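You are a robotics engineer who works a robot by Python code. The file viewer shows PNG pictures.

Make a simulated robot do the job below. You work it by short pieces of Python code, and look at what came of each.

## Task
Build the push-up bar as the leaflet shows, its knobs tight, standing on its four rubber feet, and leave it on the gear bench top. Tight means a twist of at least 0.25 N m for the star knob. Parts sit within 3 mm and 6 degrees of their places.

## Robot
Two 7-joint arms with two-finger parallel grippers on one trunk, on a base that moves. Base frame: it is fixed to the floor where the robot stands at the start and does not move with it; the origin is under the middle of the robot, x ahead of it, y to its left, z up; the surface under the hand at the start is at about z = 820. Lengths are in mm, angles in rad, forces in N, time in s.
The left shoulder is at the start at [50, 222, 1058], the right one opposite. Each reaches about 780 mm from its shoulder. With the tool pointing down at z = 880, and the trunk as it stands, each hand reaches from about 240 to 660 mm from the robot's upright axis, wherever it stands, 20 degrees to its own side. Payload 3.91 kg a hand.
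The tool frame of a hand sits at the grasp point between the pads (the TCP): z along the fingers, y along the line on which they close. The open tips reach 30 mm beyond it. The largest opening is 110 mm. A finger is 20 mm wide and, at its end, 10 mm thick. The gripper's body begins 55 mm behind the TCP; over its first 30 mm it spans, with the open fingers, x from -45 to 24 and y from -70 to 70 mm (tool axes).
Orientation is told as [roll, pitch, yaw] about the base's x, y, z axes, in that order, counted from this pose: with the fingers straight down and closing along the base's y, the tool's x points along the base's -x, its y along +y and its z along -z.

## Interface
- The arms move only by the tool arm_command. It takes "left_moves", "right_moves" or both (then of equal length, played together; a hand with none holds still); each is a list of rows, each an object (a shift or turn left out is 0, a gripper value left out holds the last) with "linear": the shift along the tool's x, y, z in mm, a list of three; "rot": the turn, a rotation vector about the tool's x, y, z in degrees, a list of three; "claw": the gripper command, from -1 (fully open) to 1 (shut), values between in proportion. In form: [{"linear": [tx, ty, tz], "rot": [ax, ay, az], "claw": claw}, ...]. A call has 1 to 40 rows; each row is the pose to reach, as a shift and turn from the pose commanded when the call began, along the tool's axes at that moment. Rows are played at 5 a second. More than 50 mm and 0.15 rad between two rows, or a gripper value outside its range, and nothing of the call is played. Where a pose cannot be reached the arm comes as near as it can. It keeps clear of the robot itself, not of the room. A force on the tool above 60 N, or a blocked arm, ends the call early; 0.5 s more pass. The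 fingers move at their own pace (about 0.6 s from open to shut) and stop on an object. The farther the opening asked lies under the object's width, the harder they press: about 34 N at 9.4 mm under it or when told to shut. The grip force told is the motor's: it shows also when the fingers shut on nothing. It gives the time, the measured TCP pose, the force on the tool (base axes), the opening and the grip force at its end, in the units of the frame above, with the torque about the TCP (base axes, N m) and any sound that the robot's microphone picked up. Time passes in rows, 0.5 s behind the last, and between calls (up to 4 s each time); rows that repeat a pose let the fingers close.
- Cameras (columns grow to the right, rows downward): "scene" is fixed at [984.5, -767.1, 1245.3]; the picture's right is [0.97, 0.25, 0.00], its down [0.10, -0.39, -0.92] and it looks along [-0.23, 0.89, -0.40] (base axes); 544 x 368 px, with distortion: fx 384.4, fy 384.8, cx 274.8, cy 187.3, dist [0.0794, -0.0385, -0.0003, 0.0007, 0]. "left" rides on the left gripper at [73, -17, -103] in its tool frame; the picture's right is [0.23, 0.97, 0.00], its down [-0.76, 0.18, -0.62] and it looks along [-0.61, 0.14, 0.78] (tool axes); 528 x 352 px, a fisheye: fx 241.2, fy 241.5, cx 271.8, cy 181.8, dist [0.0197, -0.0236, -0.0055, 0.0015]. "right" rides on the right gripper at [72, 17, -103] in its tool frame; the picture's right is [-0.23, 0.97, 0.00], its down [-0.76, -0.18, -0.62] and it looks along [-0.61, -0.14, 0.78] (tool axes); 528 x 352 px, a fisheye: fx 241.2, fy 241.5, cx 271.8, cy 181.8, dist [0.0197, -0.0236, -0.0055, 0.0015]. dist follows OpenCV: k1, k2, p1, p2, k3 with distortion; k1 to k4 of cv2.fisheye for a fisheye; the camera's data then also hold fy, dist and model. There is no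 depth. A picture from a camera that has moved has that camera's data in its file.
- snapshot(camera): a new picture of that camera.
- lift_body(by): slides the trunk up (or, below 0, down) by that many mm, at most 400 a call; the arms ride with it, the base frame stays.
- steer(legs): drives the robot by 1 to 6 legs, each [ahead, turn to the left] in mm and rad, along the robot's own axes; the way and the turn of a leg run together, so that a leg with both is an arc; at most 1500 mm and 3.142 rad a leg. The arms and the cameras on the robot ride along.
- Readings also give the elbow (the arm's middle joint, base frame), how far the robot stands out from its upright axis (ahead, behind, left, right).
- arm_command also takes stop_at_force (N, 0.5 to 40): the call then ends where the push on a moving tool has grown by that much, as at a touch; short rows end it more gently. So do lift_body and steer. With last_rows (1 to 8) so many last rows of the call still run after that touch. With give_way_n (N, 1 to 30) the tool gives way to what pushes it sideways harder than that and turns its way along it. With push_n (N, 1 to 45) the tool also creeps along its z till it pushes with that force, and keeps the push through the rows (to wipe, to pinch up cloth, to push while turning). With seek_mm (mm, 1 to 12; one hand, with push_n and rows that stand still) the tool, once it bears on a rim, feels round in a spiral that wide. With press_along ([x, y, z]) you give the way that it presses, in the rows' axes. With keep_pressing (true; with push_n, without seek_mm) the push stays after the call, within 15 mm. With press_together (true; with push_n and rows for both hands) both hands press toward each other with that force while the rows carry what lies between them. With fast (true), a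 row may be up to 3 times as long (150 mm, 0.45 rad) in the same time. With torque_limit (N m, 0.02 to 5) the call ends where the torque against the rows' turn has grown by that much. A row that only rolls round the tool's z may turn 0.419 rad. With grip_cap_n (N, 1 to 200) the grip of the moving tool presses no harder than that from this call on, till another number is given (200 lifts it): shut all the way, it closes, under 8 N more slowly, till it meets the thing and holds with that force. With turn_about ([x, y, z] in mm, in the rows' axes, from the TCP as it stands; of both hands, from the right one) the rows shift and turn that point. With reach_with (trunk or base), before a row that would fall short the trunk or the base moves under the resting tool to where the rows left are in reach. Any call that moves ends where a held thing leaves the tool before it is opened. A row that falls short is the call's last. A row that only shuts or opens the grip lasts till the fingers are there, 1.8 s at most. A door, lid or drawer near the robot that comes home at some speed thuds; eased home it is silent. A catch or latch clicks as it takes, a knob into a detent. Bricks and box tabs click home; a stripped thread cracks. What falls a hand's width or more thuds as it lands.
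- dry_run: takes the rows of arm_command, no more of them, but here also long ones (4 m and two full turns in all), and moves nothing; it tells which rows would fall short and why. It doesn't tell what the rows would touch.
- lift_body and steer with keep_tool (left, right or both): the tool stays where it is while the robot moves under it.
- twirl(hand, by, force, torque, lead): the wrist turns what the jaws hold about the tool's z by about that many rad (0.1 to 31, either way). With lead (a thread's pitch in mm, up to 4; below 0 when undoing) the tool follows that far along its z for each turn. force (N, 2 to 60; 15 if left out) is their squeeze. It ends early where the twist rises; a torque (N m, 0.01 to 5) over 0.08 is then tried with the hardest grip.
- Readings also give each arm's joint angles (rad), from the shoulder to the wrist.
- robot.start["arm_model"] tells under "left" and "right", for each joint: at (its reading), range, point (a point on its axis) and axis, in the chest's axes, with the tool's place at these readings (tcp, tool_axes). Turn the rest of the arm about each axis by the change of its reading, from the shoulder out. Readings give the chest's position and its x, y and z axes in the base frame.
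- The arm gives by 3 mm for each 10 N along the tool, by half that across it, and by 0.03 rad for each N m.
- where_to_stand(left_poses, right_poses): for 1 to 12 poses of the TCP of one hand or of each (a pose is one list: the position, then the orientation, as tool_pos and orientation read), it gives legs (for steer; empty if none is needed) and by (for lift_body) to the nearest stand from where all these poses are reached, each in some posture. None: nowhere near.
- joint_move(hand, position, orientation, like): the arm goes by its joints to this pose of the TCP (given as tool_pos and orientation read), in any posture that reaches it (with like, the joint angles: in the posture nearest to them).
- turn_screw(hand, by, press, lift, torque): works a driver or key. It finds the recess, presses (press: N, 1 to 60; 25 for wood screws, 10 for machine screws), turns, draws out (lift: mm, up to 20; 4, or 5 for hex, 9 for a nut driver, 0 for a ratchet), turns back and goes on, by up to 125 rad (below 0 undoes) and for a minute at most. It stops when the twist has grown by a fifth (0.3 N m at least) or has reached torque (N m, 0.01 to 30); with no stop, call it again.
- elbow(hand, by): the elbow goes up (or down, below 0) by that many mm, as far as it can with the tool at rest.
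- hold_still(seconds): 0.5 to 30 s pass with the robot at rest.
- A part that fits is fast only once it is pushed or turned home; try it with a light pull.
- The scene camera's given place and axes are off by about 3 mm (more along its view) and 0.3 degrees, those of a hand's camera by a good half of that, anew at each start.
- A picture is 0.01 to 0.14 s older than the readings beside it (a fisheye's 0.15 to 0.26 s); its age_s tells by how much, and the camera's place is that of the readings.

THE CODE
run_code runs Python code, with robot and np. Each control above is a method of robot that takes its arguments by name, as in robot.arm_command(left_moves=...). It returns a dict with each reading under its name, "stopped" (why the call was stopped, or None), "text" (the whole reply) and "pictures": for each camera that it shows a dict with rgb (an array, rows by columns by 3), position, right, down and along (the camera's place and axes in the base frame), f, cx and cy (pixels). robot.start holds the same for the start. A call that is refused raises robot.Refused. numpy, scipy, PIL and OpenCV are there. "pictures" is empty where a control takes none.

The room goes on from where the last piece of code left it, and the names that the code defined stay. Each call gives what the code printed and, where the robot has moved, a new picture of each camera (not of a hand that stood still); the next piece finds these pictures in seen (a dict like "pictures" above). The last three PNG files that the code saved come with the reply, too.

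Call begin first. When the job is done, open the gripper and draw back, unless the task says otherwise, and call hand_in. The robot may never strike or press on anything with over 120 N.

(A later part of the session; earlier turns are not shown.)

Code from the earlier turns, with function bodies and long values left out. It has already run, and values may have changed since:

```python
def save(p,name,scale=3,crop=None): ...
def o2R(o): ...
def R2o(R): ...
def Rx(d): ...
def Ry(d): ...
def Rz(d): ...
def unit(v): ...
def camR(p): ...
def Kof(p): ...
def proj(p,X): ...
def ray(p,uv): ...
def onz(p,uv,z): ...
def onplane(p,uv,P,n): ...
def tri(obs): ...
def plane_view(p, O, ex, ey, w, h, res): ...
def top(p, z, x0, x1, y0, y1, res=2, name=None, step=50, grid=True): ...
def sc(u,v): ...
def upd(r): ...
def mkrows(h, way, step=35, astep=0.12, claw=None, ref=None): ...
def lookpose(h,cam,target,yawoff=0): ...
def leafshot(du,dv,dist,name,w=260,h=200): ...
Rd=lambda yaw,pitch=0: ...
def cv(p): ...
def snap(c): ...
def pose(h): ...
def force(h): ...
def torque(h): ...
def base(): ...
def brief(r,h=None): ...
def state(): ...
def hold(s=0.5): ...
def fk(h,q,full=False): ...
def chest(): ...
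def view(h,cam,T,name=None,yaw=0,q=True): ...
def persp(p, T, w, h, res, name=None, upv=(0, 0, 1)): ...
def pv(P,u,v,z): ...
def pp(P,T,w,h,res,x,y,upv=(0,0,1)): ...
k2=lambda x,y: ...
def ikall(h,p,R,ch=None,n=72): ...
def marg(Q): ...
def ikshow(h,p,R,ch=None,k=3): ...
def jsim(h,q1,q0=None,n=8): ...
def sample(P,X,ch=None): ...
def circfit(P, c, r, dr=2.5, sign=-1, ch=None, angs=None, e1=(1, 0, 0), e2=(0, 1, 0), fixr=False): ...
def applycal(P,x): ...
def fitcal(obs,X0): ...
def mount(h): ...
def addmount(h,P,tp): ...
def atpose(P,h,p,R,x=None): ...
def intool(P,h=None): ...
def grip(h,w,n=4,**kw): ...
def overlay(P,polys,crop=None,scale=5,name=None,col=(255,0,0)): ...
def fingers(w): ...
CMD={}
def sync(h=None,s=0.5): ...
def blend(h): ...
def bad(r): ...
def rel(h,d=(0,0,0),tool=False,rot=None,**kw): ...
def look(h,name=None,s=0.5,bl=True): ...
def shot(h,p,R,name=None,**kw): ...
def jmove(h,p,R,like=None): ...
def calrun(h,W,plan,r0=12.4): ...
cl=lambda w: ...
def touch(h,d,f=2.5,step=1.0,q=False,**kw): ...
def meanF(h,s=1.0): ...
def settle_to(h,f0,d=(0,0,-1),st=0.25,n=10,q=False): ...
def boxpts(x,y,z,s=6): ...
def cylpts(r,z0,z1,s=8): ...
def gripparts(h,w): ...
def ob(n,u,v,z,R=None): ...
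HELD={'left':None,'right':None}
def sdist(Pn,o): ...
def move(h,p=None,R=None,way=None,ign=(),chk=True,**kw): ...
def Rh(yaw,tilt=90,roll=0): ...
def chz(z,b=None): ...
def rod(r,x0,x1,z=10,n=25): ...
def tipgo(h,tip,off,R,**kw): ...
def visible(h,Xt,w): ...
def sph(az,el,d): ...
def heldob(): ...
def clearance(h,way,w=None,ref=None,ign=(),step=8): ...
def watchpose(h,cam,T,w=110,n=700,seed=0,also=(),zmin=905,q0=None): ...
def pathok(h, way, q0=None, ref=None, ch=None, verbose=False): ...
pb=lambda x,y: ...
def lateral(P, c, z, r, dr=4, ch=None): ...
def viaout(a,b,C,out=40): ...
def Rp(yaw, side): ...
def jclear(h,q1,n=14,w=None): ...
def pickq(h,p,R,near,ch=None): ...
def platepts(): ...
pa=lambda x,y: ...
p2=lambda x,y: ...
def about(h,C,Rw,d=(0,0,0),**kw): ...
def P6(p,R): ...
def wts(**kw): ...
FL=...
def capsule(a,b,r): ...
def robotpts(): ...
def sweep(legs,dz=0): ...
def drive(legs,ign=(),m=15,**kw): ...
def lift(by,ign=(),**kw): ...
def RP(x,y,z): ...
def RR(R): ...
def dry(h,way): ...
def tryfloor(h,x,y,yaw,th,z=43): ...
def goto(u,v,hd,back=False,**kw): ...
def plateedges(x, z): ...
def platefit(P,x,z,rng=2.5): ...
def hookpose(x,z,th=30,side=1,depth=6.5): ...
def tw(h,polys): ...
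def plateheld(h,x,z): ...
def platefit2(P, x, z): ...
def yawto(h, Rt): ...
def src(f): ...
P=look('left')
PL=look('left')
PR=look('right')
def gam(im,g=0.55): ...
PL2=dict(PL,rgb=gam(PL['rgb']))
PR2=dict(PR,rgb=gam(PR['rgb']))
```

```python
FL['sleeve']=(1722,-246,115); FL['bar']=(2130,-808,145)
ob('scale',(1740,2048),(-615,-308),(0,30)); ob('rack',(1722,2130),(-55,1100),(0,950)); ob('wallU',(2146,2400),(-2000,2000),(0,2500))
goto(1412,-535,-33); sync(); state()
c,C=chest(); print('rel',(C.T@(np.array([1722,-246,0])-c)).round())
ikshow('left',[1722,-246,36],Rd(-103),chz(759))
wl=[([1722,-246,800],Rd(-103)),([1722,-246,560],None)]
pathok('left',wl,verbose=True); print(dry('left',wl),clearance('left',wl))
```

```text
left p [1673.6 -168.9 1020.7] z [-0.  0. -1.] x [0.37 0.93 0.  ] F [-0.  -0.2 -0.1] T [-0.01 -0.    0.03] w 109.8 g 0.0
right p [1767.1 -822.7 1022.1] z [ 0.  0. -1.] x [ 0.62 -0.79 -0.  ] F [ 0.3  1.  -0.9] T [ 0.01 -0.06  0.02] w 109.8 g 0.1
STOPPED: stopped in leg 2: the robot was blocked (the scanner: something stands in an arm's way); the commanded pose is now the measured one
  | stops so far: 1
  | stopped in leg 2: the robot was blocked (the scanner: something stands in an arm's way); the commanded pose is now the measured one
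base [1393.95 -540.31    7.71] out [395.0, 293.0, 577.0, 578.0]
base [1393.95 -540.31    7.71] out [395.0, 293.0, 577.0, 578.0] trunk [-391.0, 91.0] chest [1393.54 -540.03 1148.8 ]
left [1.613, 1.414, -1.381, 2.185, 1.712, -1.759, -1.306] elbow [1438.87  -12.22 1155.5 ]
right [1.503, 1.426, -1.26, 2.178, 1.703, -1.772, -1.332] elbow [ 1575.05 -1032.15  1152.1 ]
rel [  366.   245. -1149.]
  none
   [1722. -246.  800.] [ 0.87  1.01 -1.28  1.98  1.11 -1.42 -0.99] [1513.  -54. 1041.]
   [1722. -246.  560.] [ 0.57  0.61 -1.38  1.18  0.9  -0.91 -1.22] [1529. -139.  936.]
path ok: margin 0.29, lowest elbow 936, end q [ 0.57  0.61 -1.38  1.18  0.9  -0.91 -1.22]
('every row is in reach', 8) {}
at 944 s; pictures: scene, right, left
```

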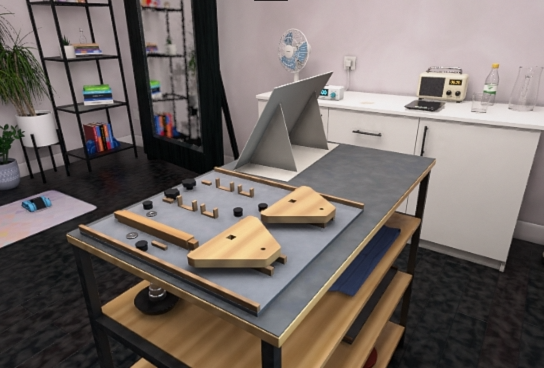

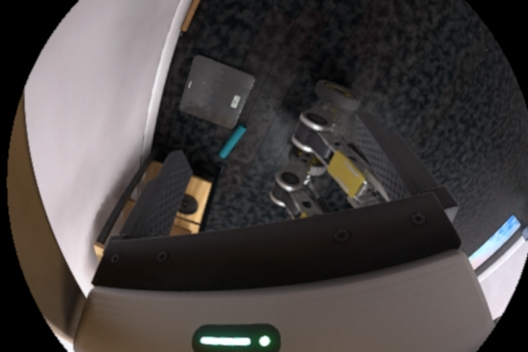

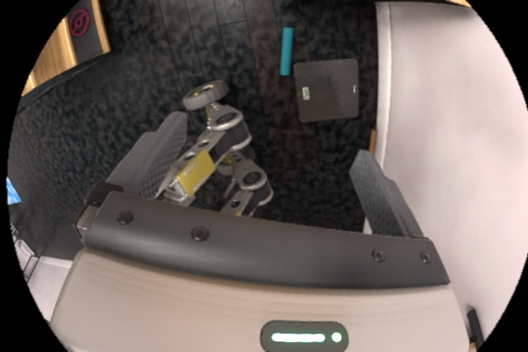

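```python
P=snap('left'); save(dict(P,rgb=gam(P['rgb'])),'a.png',2)
drive([[-100,0]]); sync()
p,R=CMD['right']
Rt=Rd(100,-45)
print(pathok('right',[(p+[-60,0,30],Rd(128,0)),(p+[-120,30,40],Rd(100,-50))],verbose=True))
P=look('left'); save(dict(P,rgb=gam(P['rgb'])),'b.png',2)
```

```text
base [1294.95 -554.09    8.06] out [395.0, 293.0, 577.0, 578.0]
   [1607. -837. 1052.] [ 0.89  1.54 -0.48  2.37  1.86 -1.87 -1.23] [ 1443. -1057.  1152.]
   [1547. -807. 1062.] [ 1.07  2.09 -1.1   2.32  2.65 -1.3  -1.53] [ 1303. -1046.  1222.]
path ok: margin 0.14, lowest elbow 1148, end q [ 1.07  2.09 -1.1   2.32  2.65 -1.3  -1.53]
[ 1.07  2.09 -1.1   2.32  2.65 -1.3  -1.53]
at 947 s; pictures: scene, right, left, a.png, b.png
```

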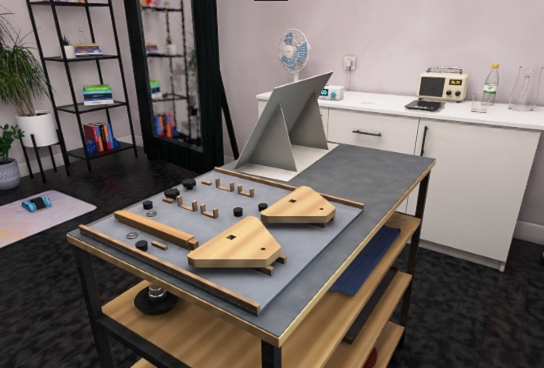

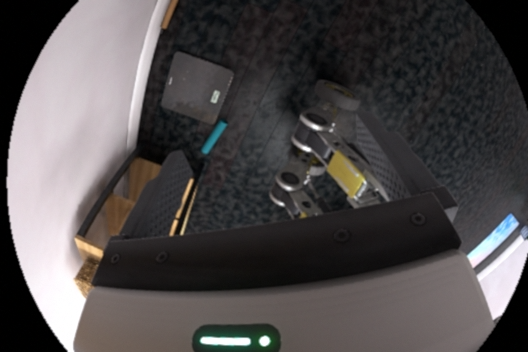

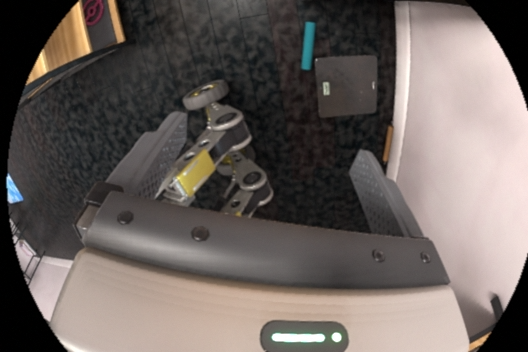

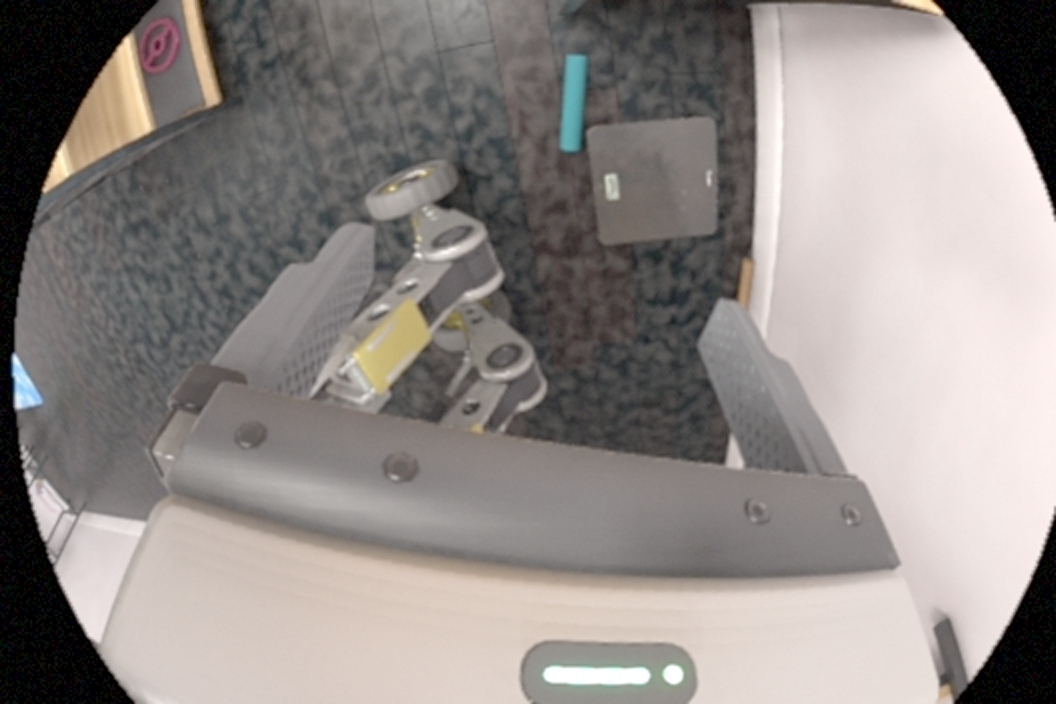

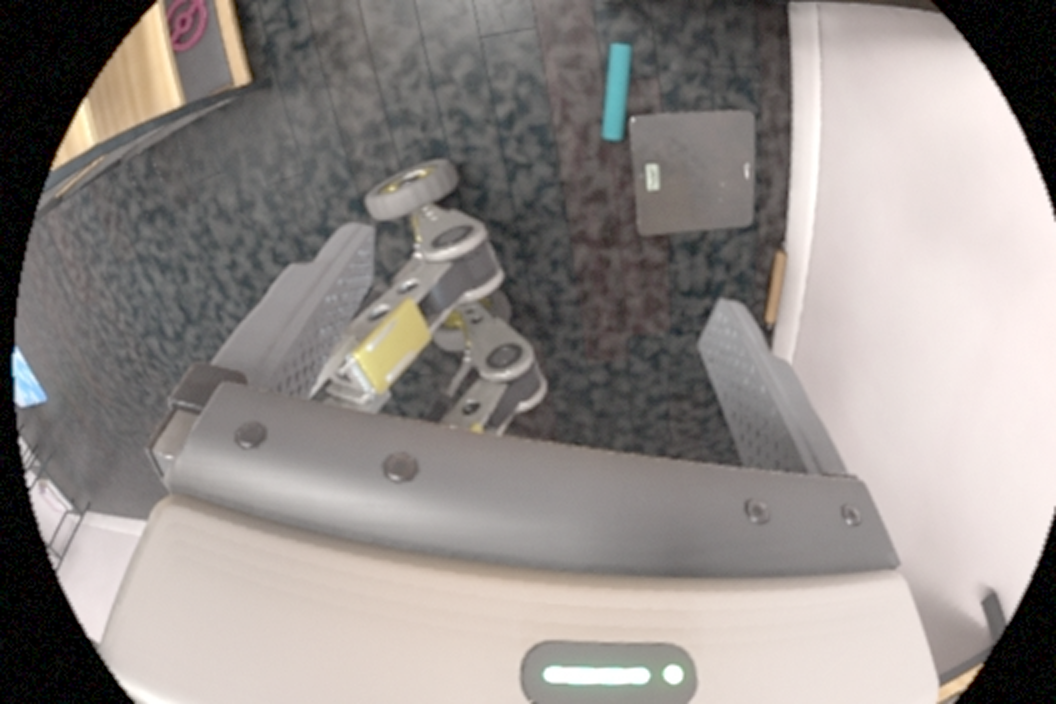

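```python
wr=[([1620,-800,1000],Rd(64)),([1640,-800,1000],Rd(0)),([1690,-800,1030],Rd(0,-50))]
pathok('right',wr,verbose=True); print(dry('right',wr))
move('right',way=wr,astep=0.14,q=True)
P1=look('right'); save(dict(P1,rgb=gam(P1['rgb'],.8)),'a.png',2)
print(P1['position'])
```

```text
[1620. -800. 1000.] [ 1.25  1.42 -1.06  2.4   1.69 -1.74 -0.  ] [ 1478. -1046.  1140.]
   [1640. -800. 1000.] [ 1.35  1.38 -1.17  2.33  1.67 -1.73  1.08] [ 1490. -1042.  1142.]
path: unreachable at [1665. -800. 1015.]
('right hand would fall short: row 15, 16, 17 (row 15: joint 4 at its end (1 is at the shoulder); short by 5.0 mm and 0.105 rad; the last pose is in reach with the trunk moved by -150.0 mm; with reach_with the robot looks for a place from which the rows are in reach)', 17)
right p [1666.7 -800.8 1014.3] z [ 0.4  -0.   -0.92] x [-0.92  0.   -0.4 ] F [0.  0.2 0. ] T [0.03 0.   0.02] w 109.8 g 0.1
  | right hand out of reach, approached as far as the arm can: row 20 (row 20: joint 4 at its end (1 is at the shoulder); short by 5.0 mm and 0.087 rad)
  | stops so far: 1
[1561.15 -781.85 1078.09]
at 952 s; pictures: scene, right, a.png
```

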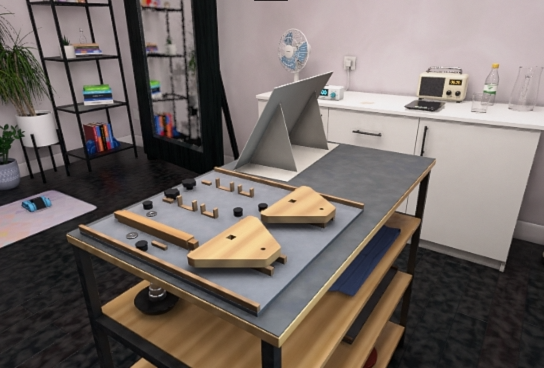

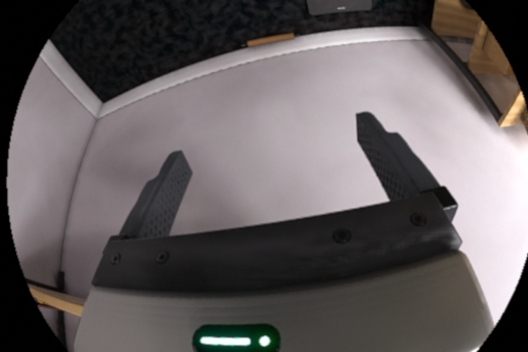

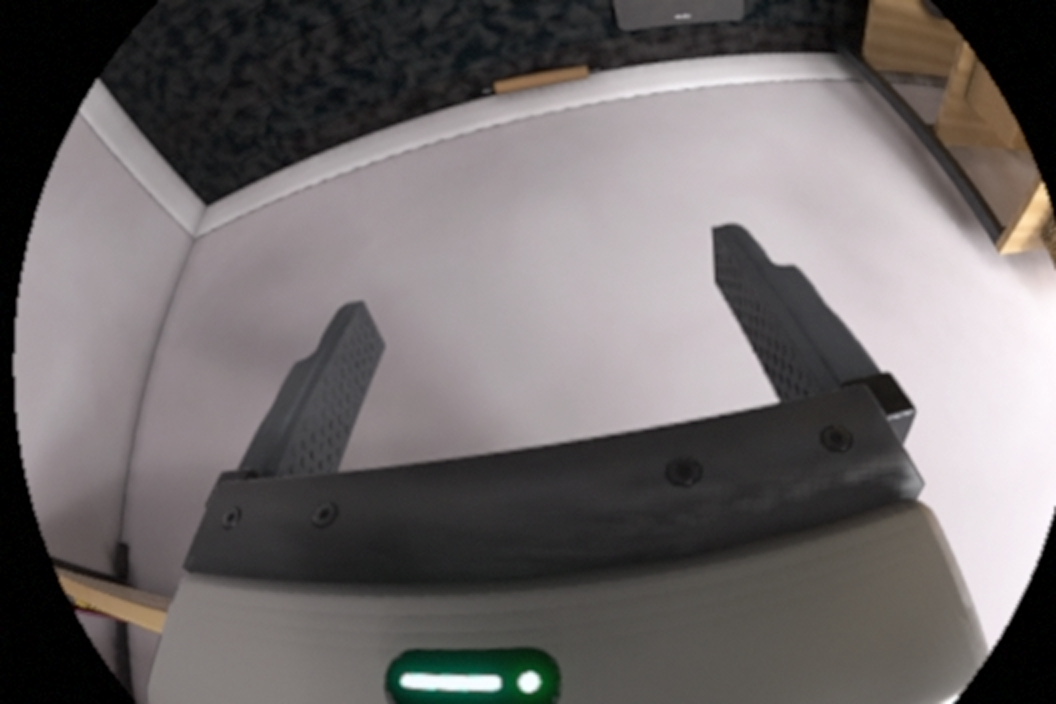

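```python
wr=[([1660,-900,960],Rd(-35,-30)),([1670,-930,960],Rd(-40,-60))]
pathok('right',wr,verbose=True); t=dry('right',wr); print(t)
if t[0].startswith('every'):
    move('right',way=wr,astep=0.1,step=20,q=True,stop_at_force=6)
    P1=look('right'); save(dict(P1,rgb=gam(P1['rgb'],.8)[::-1,::-1].copy()),'a.png',2)
    print(P1['position'])
```

```text
path: unreachable at [1665.49 -817.28 1005.12]
('right hand would fall short: row 1, 2, 3, 5, 6, 7 (row 1: joint 4 at its end (1 is at the shoulder); short by 14.0 mm and 0.07 rad; the last pose is in reach with the trunk moved by 50.0 mm; with reach_with the robot looks for a place from which the rows are in reach)', 7)
at 952 s; pictures: scene
```

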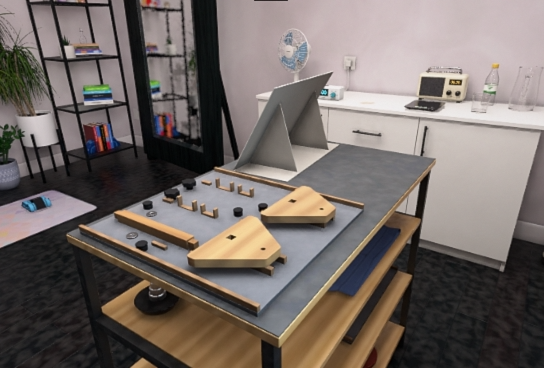

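```python
wr=[([1690,-830,900],Rd(-5,-25)),([1690,-940,860],Rd(-40,-75))]
pathok('right',wr,verbose=True); t=dry('right',wr); print(t)
if t[0].startswith('every'):
    move('right',way=wr,astep=0.1,step=20,q=True,stop_at_force=6)
    P1=look('right'); save(dict(P1,rgb=gam(P1['rgb'],.8)[::-1,::-1].copy()),'a.png',2)
    print(P1['position'])
```

```text
[1690. -830.  900.] [ 0.24  1.47 -0.54  2.39  0.88 -1.26  1.19] [ 1443. -1055.  1116.]
   [1690. -940.  860.] [-0.37  1.11 -0.44  2.2  -0.62 -1.55  1.89] [ 1379. -1031.  1013.]
path ok: margin 0.01, lowest elbow 1013, end q [-0.37  1.11 -0.44  2.2  -0.62 -1.55  1.89]
('every row is in reach', 9)
[1612.06 -851.59  817.65]
at 963 s; pictures: scene, right, a.png
```

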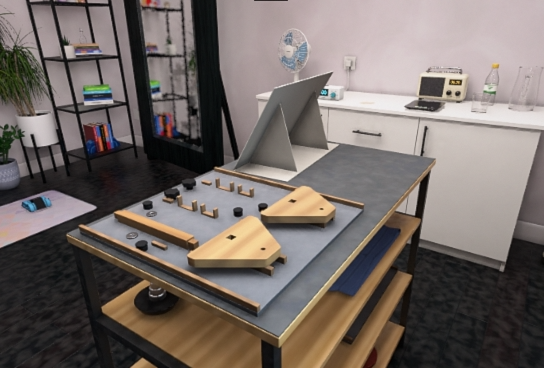

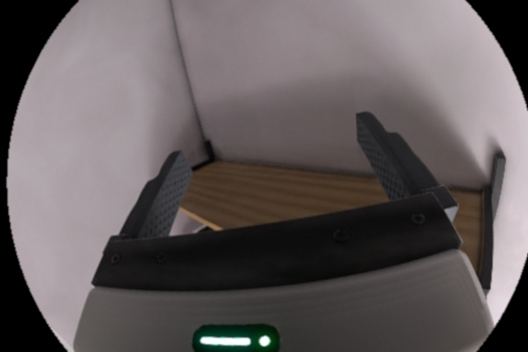

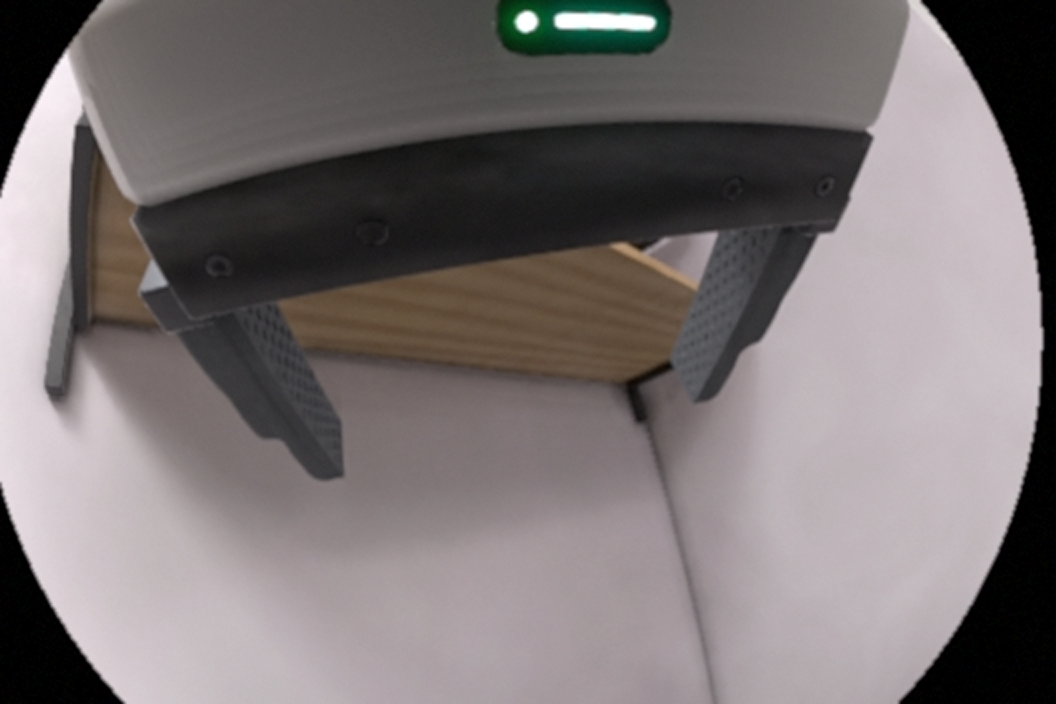

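```python
f=lambda x,y:(527.5-x/2,351.5-y/2)
W=lambda x,y:onplane(P1,f(x,y),(2162,0,0),(1,0,0)).round()
for xy in [(90,325),(55,398),(620,383),(640,420),(400,357)]: print(xy,W(*xy))
zs=W(400,357)[2]
for xy in [(612,246),(696,292),(85,122)]: print(xy,onz(P1,f(*xy),zs).round())
# skirting height from the earlier right picture
```

```text
(90, 325) [2162. -786. 1088.]
(55, 398) [2162. -753.  998.]
(620, 383) [ 2162. -1808.  1098.]
(640, 420) [ 2162. -1848.  1006.]
(400, 357) [ 2162. -1222.  1101.]
(612, 246) [ 1823. -1301.  1101.]
(696, 292) [ 1829. -1552.  1101.]
(85, 122) [1876. -769. 1101.]
at 963 s; pictures: none, as the robot has not moved
```

```python
ob('shelf',(1800,2170),(-1870,-735),(1065,2200)); ob('bracket',(2115,2170),(-795,-730),(980,1090)); ob('rackTop',(1740,2140),(-40,1100),(950,1060))
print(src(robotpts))
wr=[([1670,-900,840],Rd(-10,-25)),(RP(250,-382,783),RR(Rd(45)))]
pathok('right',wr,verbose=True); t=dry('right',wr); print(t)
if t[0].startswith('every'): move('right',way=wr,q=True)
state()
```

```text
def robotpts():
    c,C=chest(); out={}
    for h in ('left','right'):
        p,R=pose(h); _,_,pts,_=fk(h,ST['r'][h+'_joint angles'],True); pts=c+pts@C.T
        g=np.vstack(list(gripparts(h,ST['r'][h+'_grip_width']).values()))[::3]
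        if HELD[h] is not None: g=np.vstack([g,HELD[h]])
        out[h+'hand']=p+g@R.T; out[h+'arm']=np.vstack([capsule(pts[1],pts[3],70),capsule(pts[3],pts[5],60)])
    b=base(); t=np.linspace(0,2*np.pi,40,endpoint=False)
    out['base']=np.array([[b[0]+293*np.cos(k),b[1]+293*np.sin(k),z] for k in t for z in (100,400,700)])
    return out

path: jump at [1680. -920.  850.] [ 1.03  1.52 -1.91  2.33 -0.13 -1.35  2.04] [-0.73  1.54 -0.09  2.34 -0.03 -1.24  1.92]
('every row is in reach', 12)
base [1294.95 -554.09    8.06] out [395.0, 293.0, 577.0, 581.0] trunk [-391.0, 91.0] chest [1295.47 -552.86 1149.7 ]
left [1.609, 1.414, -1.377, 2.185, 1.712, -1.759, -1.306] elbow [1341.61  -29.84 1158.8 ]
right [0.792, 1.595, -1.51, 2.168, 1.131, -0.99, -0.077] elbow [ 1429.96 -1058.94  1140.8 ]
at 967 s; pictures: scene, right
```

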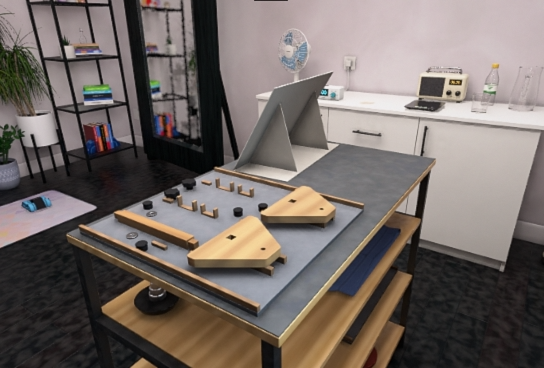

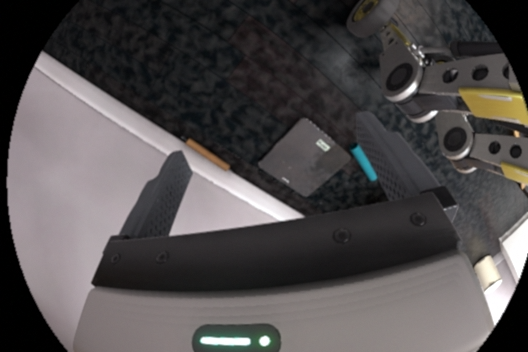

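```python
legs=[[0,-93],[-95,0],[0,50],[150,0]]
print(sweep(legs))
drive(legs); sync(); state()
c,C=chest(); print('rel',(C.T@(np.array([1722,-246,0])-c)).round())
ikshow('left',[1722,-246,36],Rd(-103),chz(759))
wl=[([1735,-270,800],Rd(-125)),([1722,-246,560],Rd(-103))]
pathok('left',wl,verbose=True); print(dry('left',wl),clearance('left',wl))
```

```text
({'lefthand:shelf': -22, 'leftarm:shelf': -1, 'leftarm:rackTop': 49}, array([1409.53, -545.38,  -34.94]))
Traceback (most recent call last):
  File "code142", line 3, in <module>
    drive(legs); sync(); state()
    ~~~~~^^^^^^
  File "code94", line 40, in drive
    if c and min(c.values())<m: raise RuntimeError(f'sweep {c}')
                                ^^^^^^^^^^^^^^^^^^^^^^^^^^^^^^^^
RuntimeError: sweep {'lefthand:shelf': -22, 'leftarm:shelf': -1, 'leftarm:rackTop': 49}
at 967 s; pictures: none, as the robot has not moved
```

```python
legs=[[-115,0],[0,-93],[-185,0],[0,52],[295,0]]
print(sweep(legs))
drive(legs); sync(); state()
c,C=chest(); print('rel',(C.T@(np.array([1722,-246,0])-c)).round())
ikshow('left',[1722,-246,36],Rd(-103),chz(759))
wl=[([1735,-270,800],Rd(-125)),([1722,-246,560],Rd(-103))]
pathok('left',wl,verbose=True); print(dry('left',wl),clearance('left',wl))
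```

```text
({'leftarm:rackTop': 48}, array([1412.34, -546.36,  -32.94]))
  sweep near {'leftarm:rackTop': 48}
base [1410.72 -554.31  -33.6 ] out [396.0, 293.0, 577.0, 581.0]
base [1410.76 -554.41  -33.6 ] out [396.0, 293.0, 577.0, 581.0] trunk [-391.0, 91.0] chest [1411.29 -553.48 1147.8 ]
left [1.607, 1.414, -1.375, 2.185, 1.712, -1.759, -1.307] elbow [1792.15 -188.93 1155.1 ]
right [0.789, 1.595, -1.51, 2.168, 1.131, -0.986, -0.084] elbow [ 1170.16 -1016.09  1142.8 ]
rel [   87.   428. -1148.]
  q [-0.23  0.34  0.15  0.58  0.79 -0.52 -2.  ] m 0.55 elbow [1596. -286.  483.]
  q [-0.24  0.39 -0.02  0.58  0.9  -0.49 -1.93] m 0.55 elbow [1602. -278.  487.]
  q [-0.23  0.44 -0.19  0.58  1.01 -0.44 -1.86] m 0.55 elbow [1609. -270.  491.]
   [1735. -270.  800.] [ 0.71  2.02 -1.81  2.37  0.92 -0.63 -0.95] [1666. -124. 1230.]
   [1722. -246.  560.] [ 0.28  1.22 -1.82  1.53  0.16 -0.3   0.29] [1753. -186. 1031.]
path ok: margin 0.03, lowest elbow 1030, end q [ 0.28  1.22 -1.82  1.53  0.16 -0.3   0.29]
('every row is in reach', 11) {}
at 978 s; pictures: scene, right, left
```

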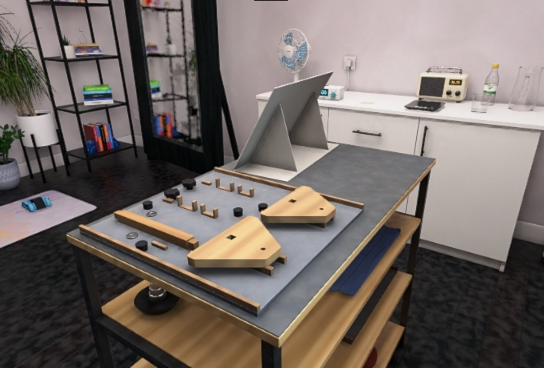

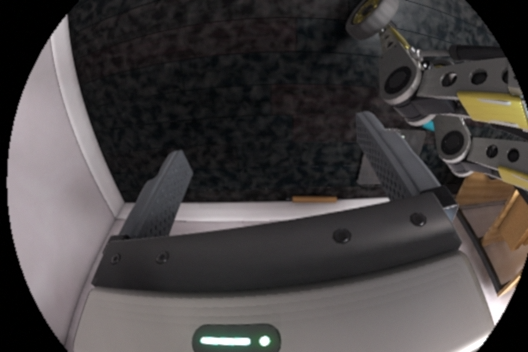

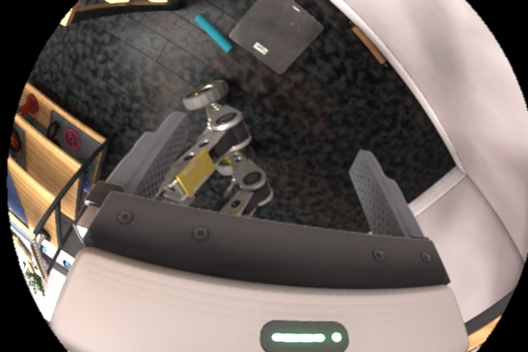

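```python
wl=[([1850,-420,720],Rd(-135)),([1725,-262,540],Rd(-103))]
pathok('left',wl,verbose=True); t=dry('left',wl); print(t)
if t[0].startswith('every'): move('left',way=wl,claw=cl(75),step=30)
state(); print(sweep([[0.01,0]],dz=-389))
```

```text
[1850. -420.  720.] [ 0.24  1.28 -0.93  1.94  1.   -1.09 -1.07] [1762. -184. 1052.]
   [1725. -262.  540.] [-0.31  1.09 -0.97  1.46  0.6  -0.42 -0.46] [1690. -164.  999.]
path ok: margin 0.27, lowest elbow 999, end q [-0.31  1.09 -0.97  1.46  0.6  -0.42 -0.46]
('every row is in reach', 11)
left p [1727.  -260.3  541.2] z [-0.  0. -1.] x [0.23 0.97 0.  ] F [ 0.1  0.8 -0.2] T [ 0.01 -0.04  0.01] w 74.8 g 0.2
  | stops so far: 1
base [1410.72 -554.31  -33.6 ] out [307.0, 293.0, 544.0, 581.0] trunk [-391.0, 91.0] chest [1411.25 -553.39 1147.7 ]
left [0.23, 1.145, -1.726, 1.447, 0.314, -0.304, 0.122] elbow [1745.42 -196.35 1010.4 ]
right [0.789, 1.595, -1.51, 2.168, 1.131, -0.986, -0.084] elbow [ 1170.16 -1016.09  1142.8 ]
({}, array([1410.73, -554.32,  -33.6 ]))
at 983 s; pictures: scene, left
```

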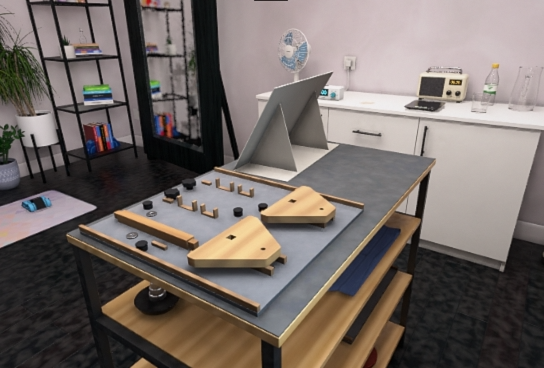

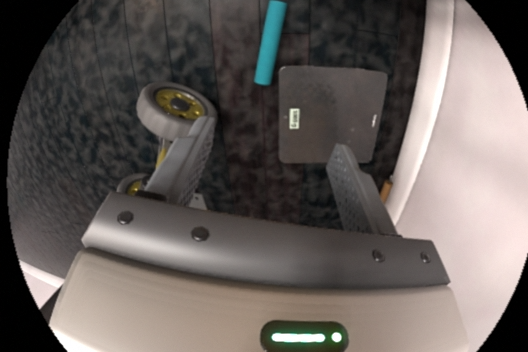

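```python
lift(-388); sync(); state()
P=look('left'); top(dict(P,rgb=gam(P['rgb'],.8)),21,1600,1850,-420,-80,res=3,name='t.png'); print(CMD['left'][0])
```

```text
chest z 760.9 [-3.0, 479.0]
base [1410.72 -554.31  -33.6 ] out [307.0, 293.0, 544.0, 581.0] trunk [-3.0, 479.0] chest [1409.96 -553.62  760.9 ]
left [0.251, 1.145, -1.754, 1.449, 0.298, -0.304, 0.157] elbow [1747.3  -195.06  623.7 ]
right [0.822, 1.595, -1.539, 2.169, 1.133, -0.99, -0.086] elbow [ 1168.96 -1019.36   750.9 ]
[1726.57 -260.16  152.85]
at 990 s; pictures: scene, right, left, t.png
```

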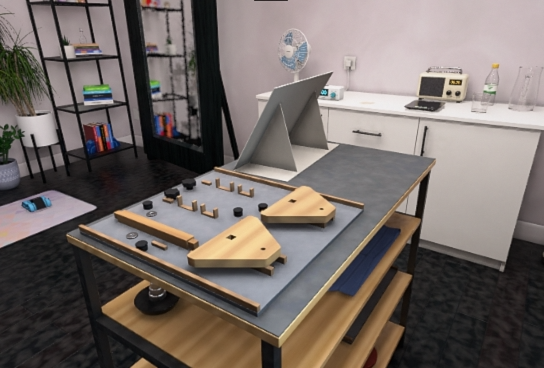

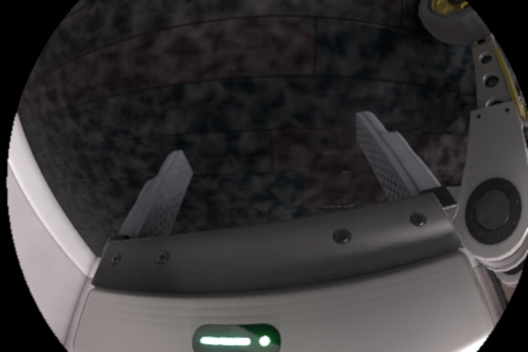

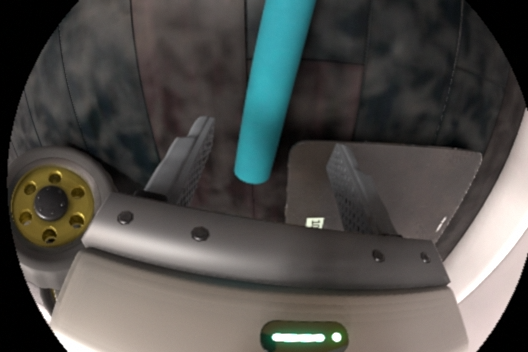

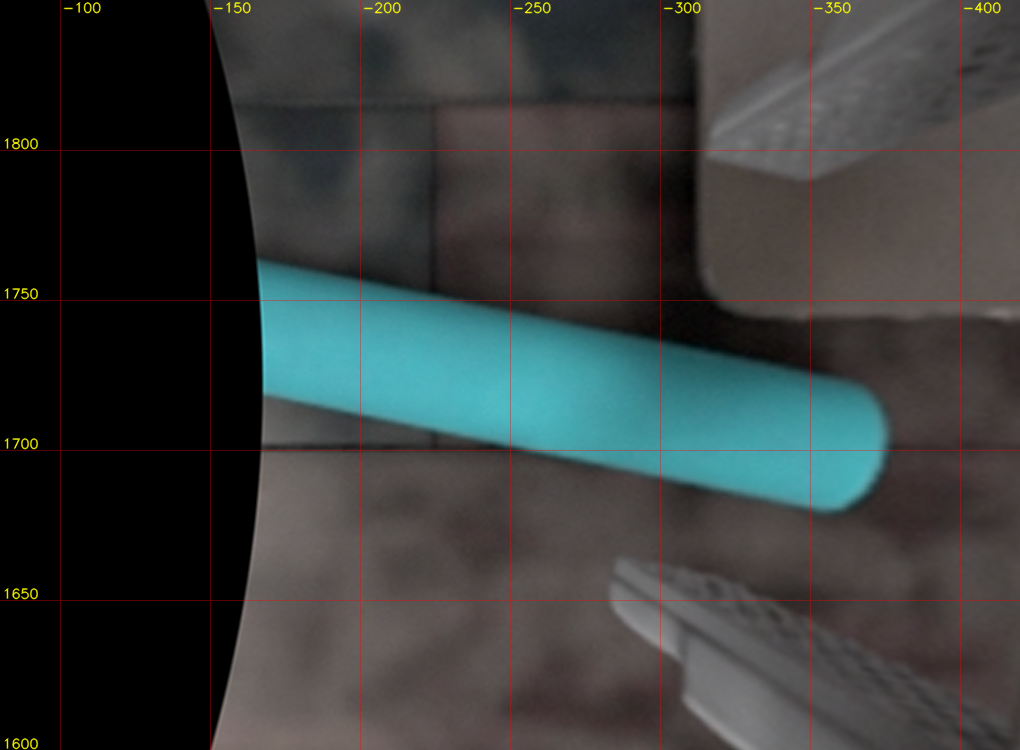

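```python
wl=[([1723.5,-252.3,110],Rd(-101.9)),([1723.5,-252.3,55],None)]
print(dry('left',wl+[([1723.5,-252.3,33],None)]))
move('left',way=wl,step=15,stop_at_force=5)
P=look('left'); save(P,'l.png',2)
touch('left',(0,0,-21),f=3,step=2)
```

```text
('every row is in reach', 3)
left p [1723.  -250.3   53.8] z [ 0. -0. -1.] x [ 0.21  0.98 -0.  ] F [0.3 0.  0. ] T [ 0.   -0.03 -0.01] w 74.8 g 0.1
  | stops so far: 1
touch: no contact cmd [1723.5 -251.7   33.7]
left p [1722.8 -251.3   33.5] z [ 0. -0. -1.] x [ 0.21  0.98 -0.  ] F [-0.   0.1  0.9] T [-0.01  0.02  0.01] w 74.8 g 0.1
  | stops so far: 1
at 998 s; pictures: scene, left, l.png
```

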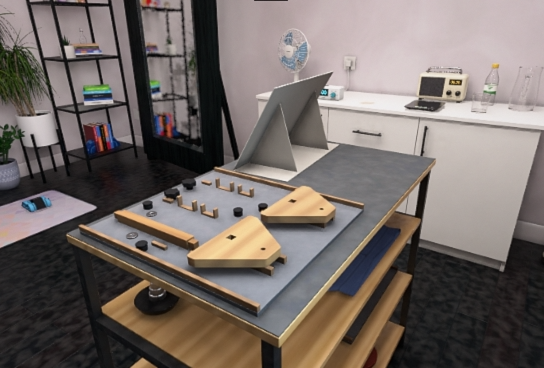

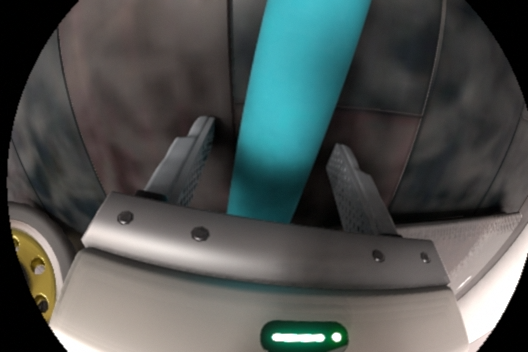

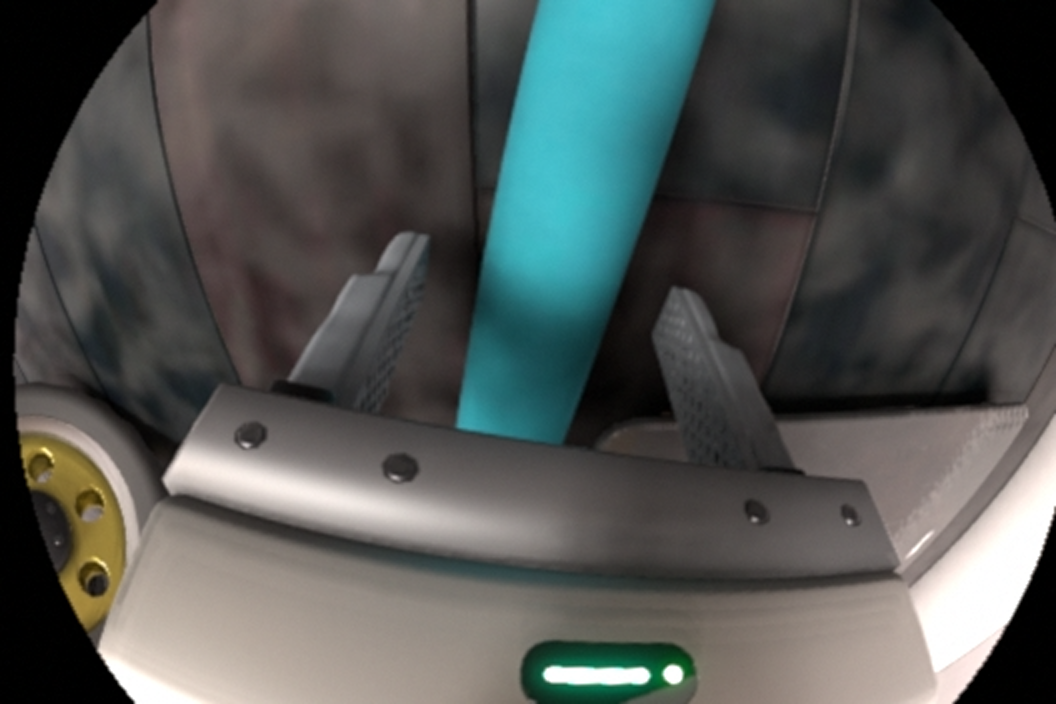

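```python
grip('left',20,n=8,grip_cap_n=20)
rel('left',(0,0,50),step=8,chk=False)
HELD['left']=rod(21.5,-110,110,z=12.5); FL.pop('sleeve',None)
wl=[([1735,-265,200],None),(RP(230,420,400),RR(Rd(-120)))]
pathok('left',wl,verbose=True); print(dry('left',wl),clearance('left',wl))
```

```text
left p [1722.8 -251.2   33.5] z [ 0. -0. -1.] x [0.21 0.98 0.  ] F [ 0.6  0.6 -1. ] T [-0.01  0.02 -0.01] w 40.9 g 19.2
  | stops so far: 1
left p [1722.9 -250.5   84.5] z [ 0. -0. -1.] x [ 0.21  0.98 -0.  ] F [ 0.9  0.6 -0.6] T [ 0.02  0.02 -0.01] w 40.9 g 19.0
  | stops so far: 1
   [1735. -265.  200.] [ 0.27  1.3  -1.71  1.66  0.38 -0.38  0.06] [1752. -177.  664.]
path: jump at [1789. -302.  309.] [ 1.06  1.52 -2.26  1.95  0.77 -0.54 -0.69] [-1.04  1.61 -0.1   2.    0.85 -0.58 -0.84]
('every row is in reach', 7) {}
at 1004 s; pictures: scene, left
```

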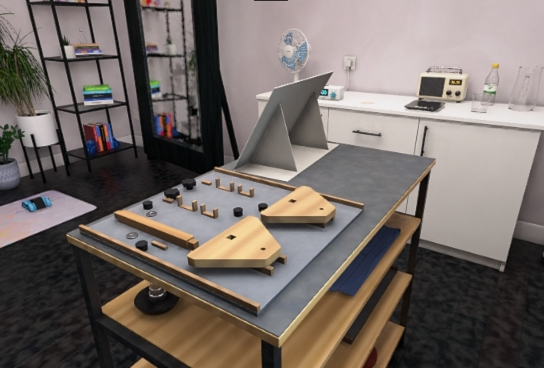

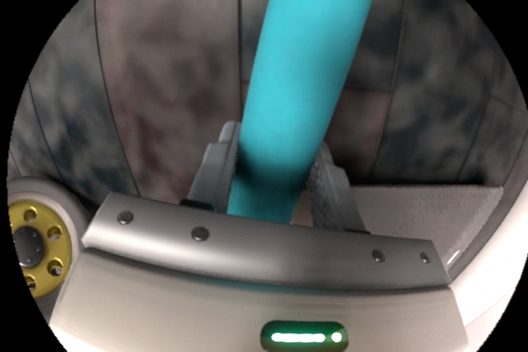

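```python
wl=[(RP(150,440,160),RR(Rd(-55))),(RP(300,370,380),RR(Rd(-40)))]
pathok('left',wl,verbose=True); t=dry('left',wl); print(t,clearance('left',wl))
if t[0].startswith('every'): move('left',way=wl,step=22)
state()
```

```text
[1780. -272.  160.] [ 0.39  1.15 -1.79  1.39  0.74 -0.29 -0.02] [1763. -205.  631.]
   [1865. -413.  380.] [ 1.58  1.38 -2.3   2.01  1.21 -0.93  0.06] [1796. -197.  748.]
path ok: margin 0.26, lowest elbow 579, end q [ 1.58  1.38 -2.3   2.01  1.21 -0.93  0.06]
('every row is in reach', 7) {}
left p [1862.1 -412.9  382.3] z [ 0.  0. -1.] x [-0.28  0.96  0.  ] F [ 0.3 -0.1 -0.2] T [-0.01 -0.01  0.  ] w 40.9 g 19.5
  | stops so far: 1
base [1410.72 -554.31  -33.6 ] out [351.0, 293.0, 576.0, 581.0] trunk [-3.0, 479.0] chest [1409.96 -553.62  760.9 ]
left [1.021, 1.429, -1.682, 2.032, 1.164, -1.033, 0.023] elbow [1780.99 -183.57  724.8 ]
right [0.822, 1.595, -1.539, 2.168, 1.133, -0.988, -0.084] elbow [ 1168.96 -1019.36   750.9 ]
at 1008 s; pictures: scene, left
```

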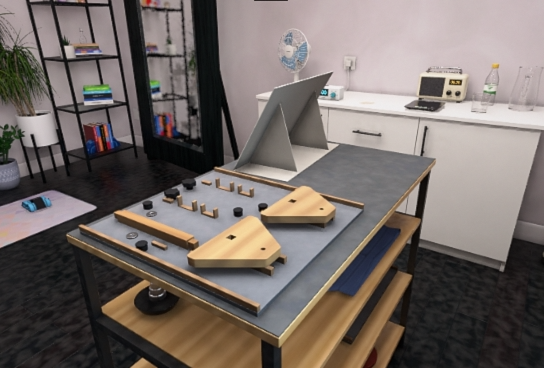

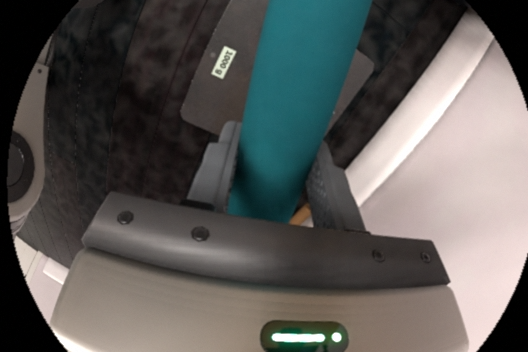

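```python
legs=[[0,-56.4],[660,0],[0,138]]
print(sweep(legs))
drive(legs); sync(); state()
for y,z in [(-380,60),(-400,70),(-400,100)]:
    Q,E=ikall('right',RP(60,y,z),RR(Rd(0)),n=36); c,C=chest(); Er=(E-c)@C; print(y,z,np.hypot(Er[:,0],Er[:,1]).max().round(),len(Q))
ikshow('right',RP(60,-400,70),RR(Rd(0)))
```

```text
({}, array([ 1410.75, -1214.31,    48.  ]))
base [ 1410.06 -1214.29    51.03] out [351.0, 293.0, 576.0, 581.0]
base [ 1410.06 -1214.29    51.03] out [351.0, 293.0, 576.0, 581.0] trunk [-4.0, 478.0] chest [ 1410.15 -1214.57   762.  ]
left [1.089, 1.424, -1.763, 2.026, 1.164, -1.018, 0.026] elbow [1074.84 -810.52  728.6 ]
right [0.819, 1.592, -1.539, 2.164, 1.129, -0.986, -0.084] elbow [ 1852.75 -1494.95   751.7 ]
-380 60 422.0 52
-400 70 434.0 50
-400 100 458.0 50
  q [-0.16  0.81 -1.21  1.    0.52 -0.21  0.82] m 0.97 elbow [ 1756. -1464.   545.]
  q [-0.04  0.83 -1.45  1.    0.27 -0.18  1.23] m 0.97 elbow [ 1772. -1449.   547.]
  q [-0.26  0.77 -0.99  1.    0.66 -0.26  0.52] m 0.89 elbow [ 1738. -1475.   542.]
at 1021 s; pictures: scene, right, left
```

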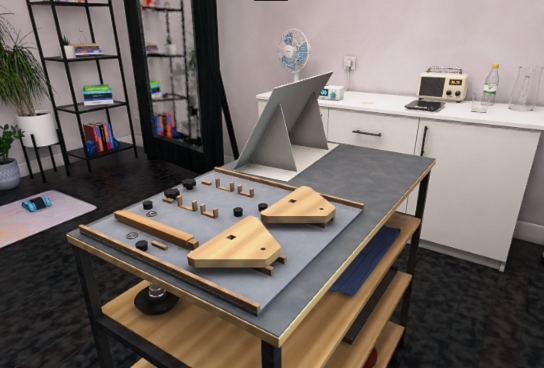

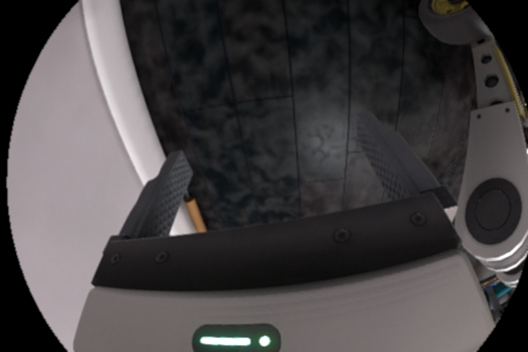

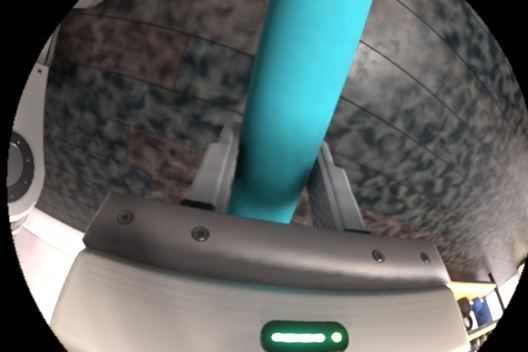

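```python
wr=[(RP(160,-420,200),RR(Rd(15))),(RP(60,-390,72),RR(Rd(0)))]
t=dry('right',wr); print(t)
if t[0].startswith('every'): move('right',way=wr,step=25)
state()
b=base(); print(sweep([[0,-3],[350,0],[0,42]]))
```

```text
('every row is in reach', 7)
right p [ 1752.7 -1412.9    70.7] z [-0.    0.01 -1.  ] x [-0.63 -0.78 -0.  ] F [ 0.2 -0.3  0.4] T [ 0.01 -0.02  0.02] w 109.8 g 0.0
  | stops so far: 1
base [ 1410.06 -1214.29    51.03] out [351.0, 293.0, 576.0, 491.0] trunk [-4.0, 478.0] chest [ 1410.24 -1213.91   763.  ]
left [1.087, 1.422, -1.763, 2.025, 1.164, -1.016, 0.028] elbow [1074.84 -810.52  728.6 ]
right [-0.063, 0.827, -1.41, 1.026, 0.278, -0.202, 1.187] elbow [ 1769.4  -1451.31   545.1 ]
({'rightarm:wallU': -11, 'righthand:wallU': 28, 'righthand:floor': 41}, array([1644.12, -954.07,   90.03]))
at 1024 s; pictures: scene, right
```

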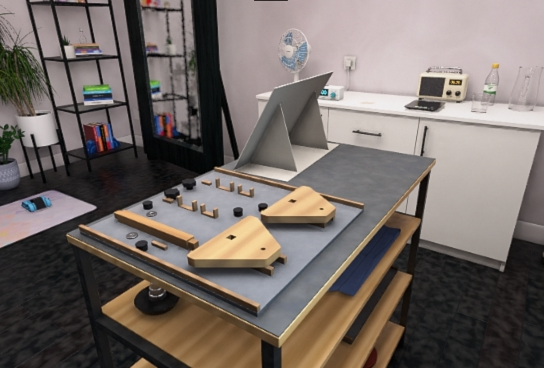

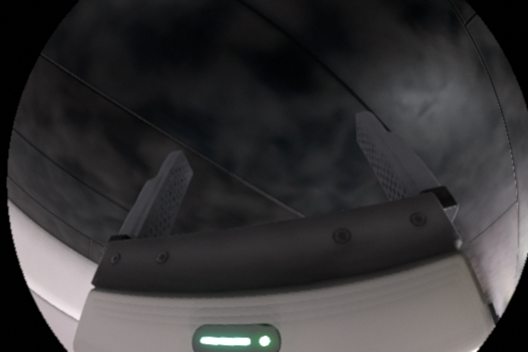

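```python
ob('wallU',(2162,2400),(-2000,2000),(0,2500)); ob('skirt',(2148,2170),(-2000,2000),(0,160))
goto(1630,-985,None,m=10); sync()
b=base(); print(b,sweep([[0,90-b[2]]]))
P=look('right'); top(dict(P,rgb=gam(P['rgb'],.7)),0,1950,2250,-1150,-650,res=2,name='t.png')
```

```text
sweep near {'righthand:floor': 41}
base [1628.38 -982.79   46.44] out [351.0, 293.0, 576.0, 491.0]
[1628.48 -982.76   46.44] ({'rightarm:wallU': 18, 'righthand:floor': 42, 'righthand:skirt': 43}, array([1628.48, -982.76,   90.  ]))
at 1028 s; pictures: scene, right, left, t.png
```

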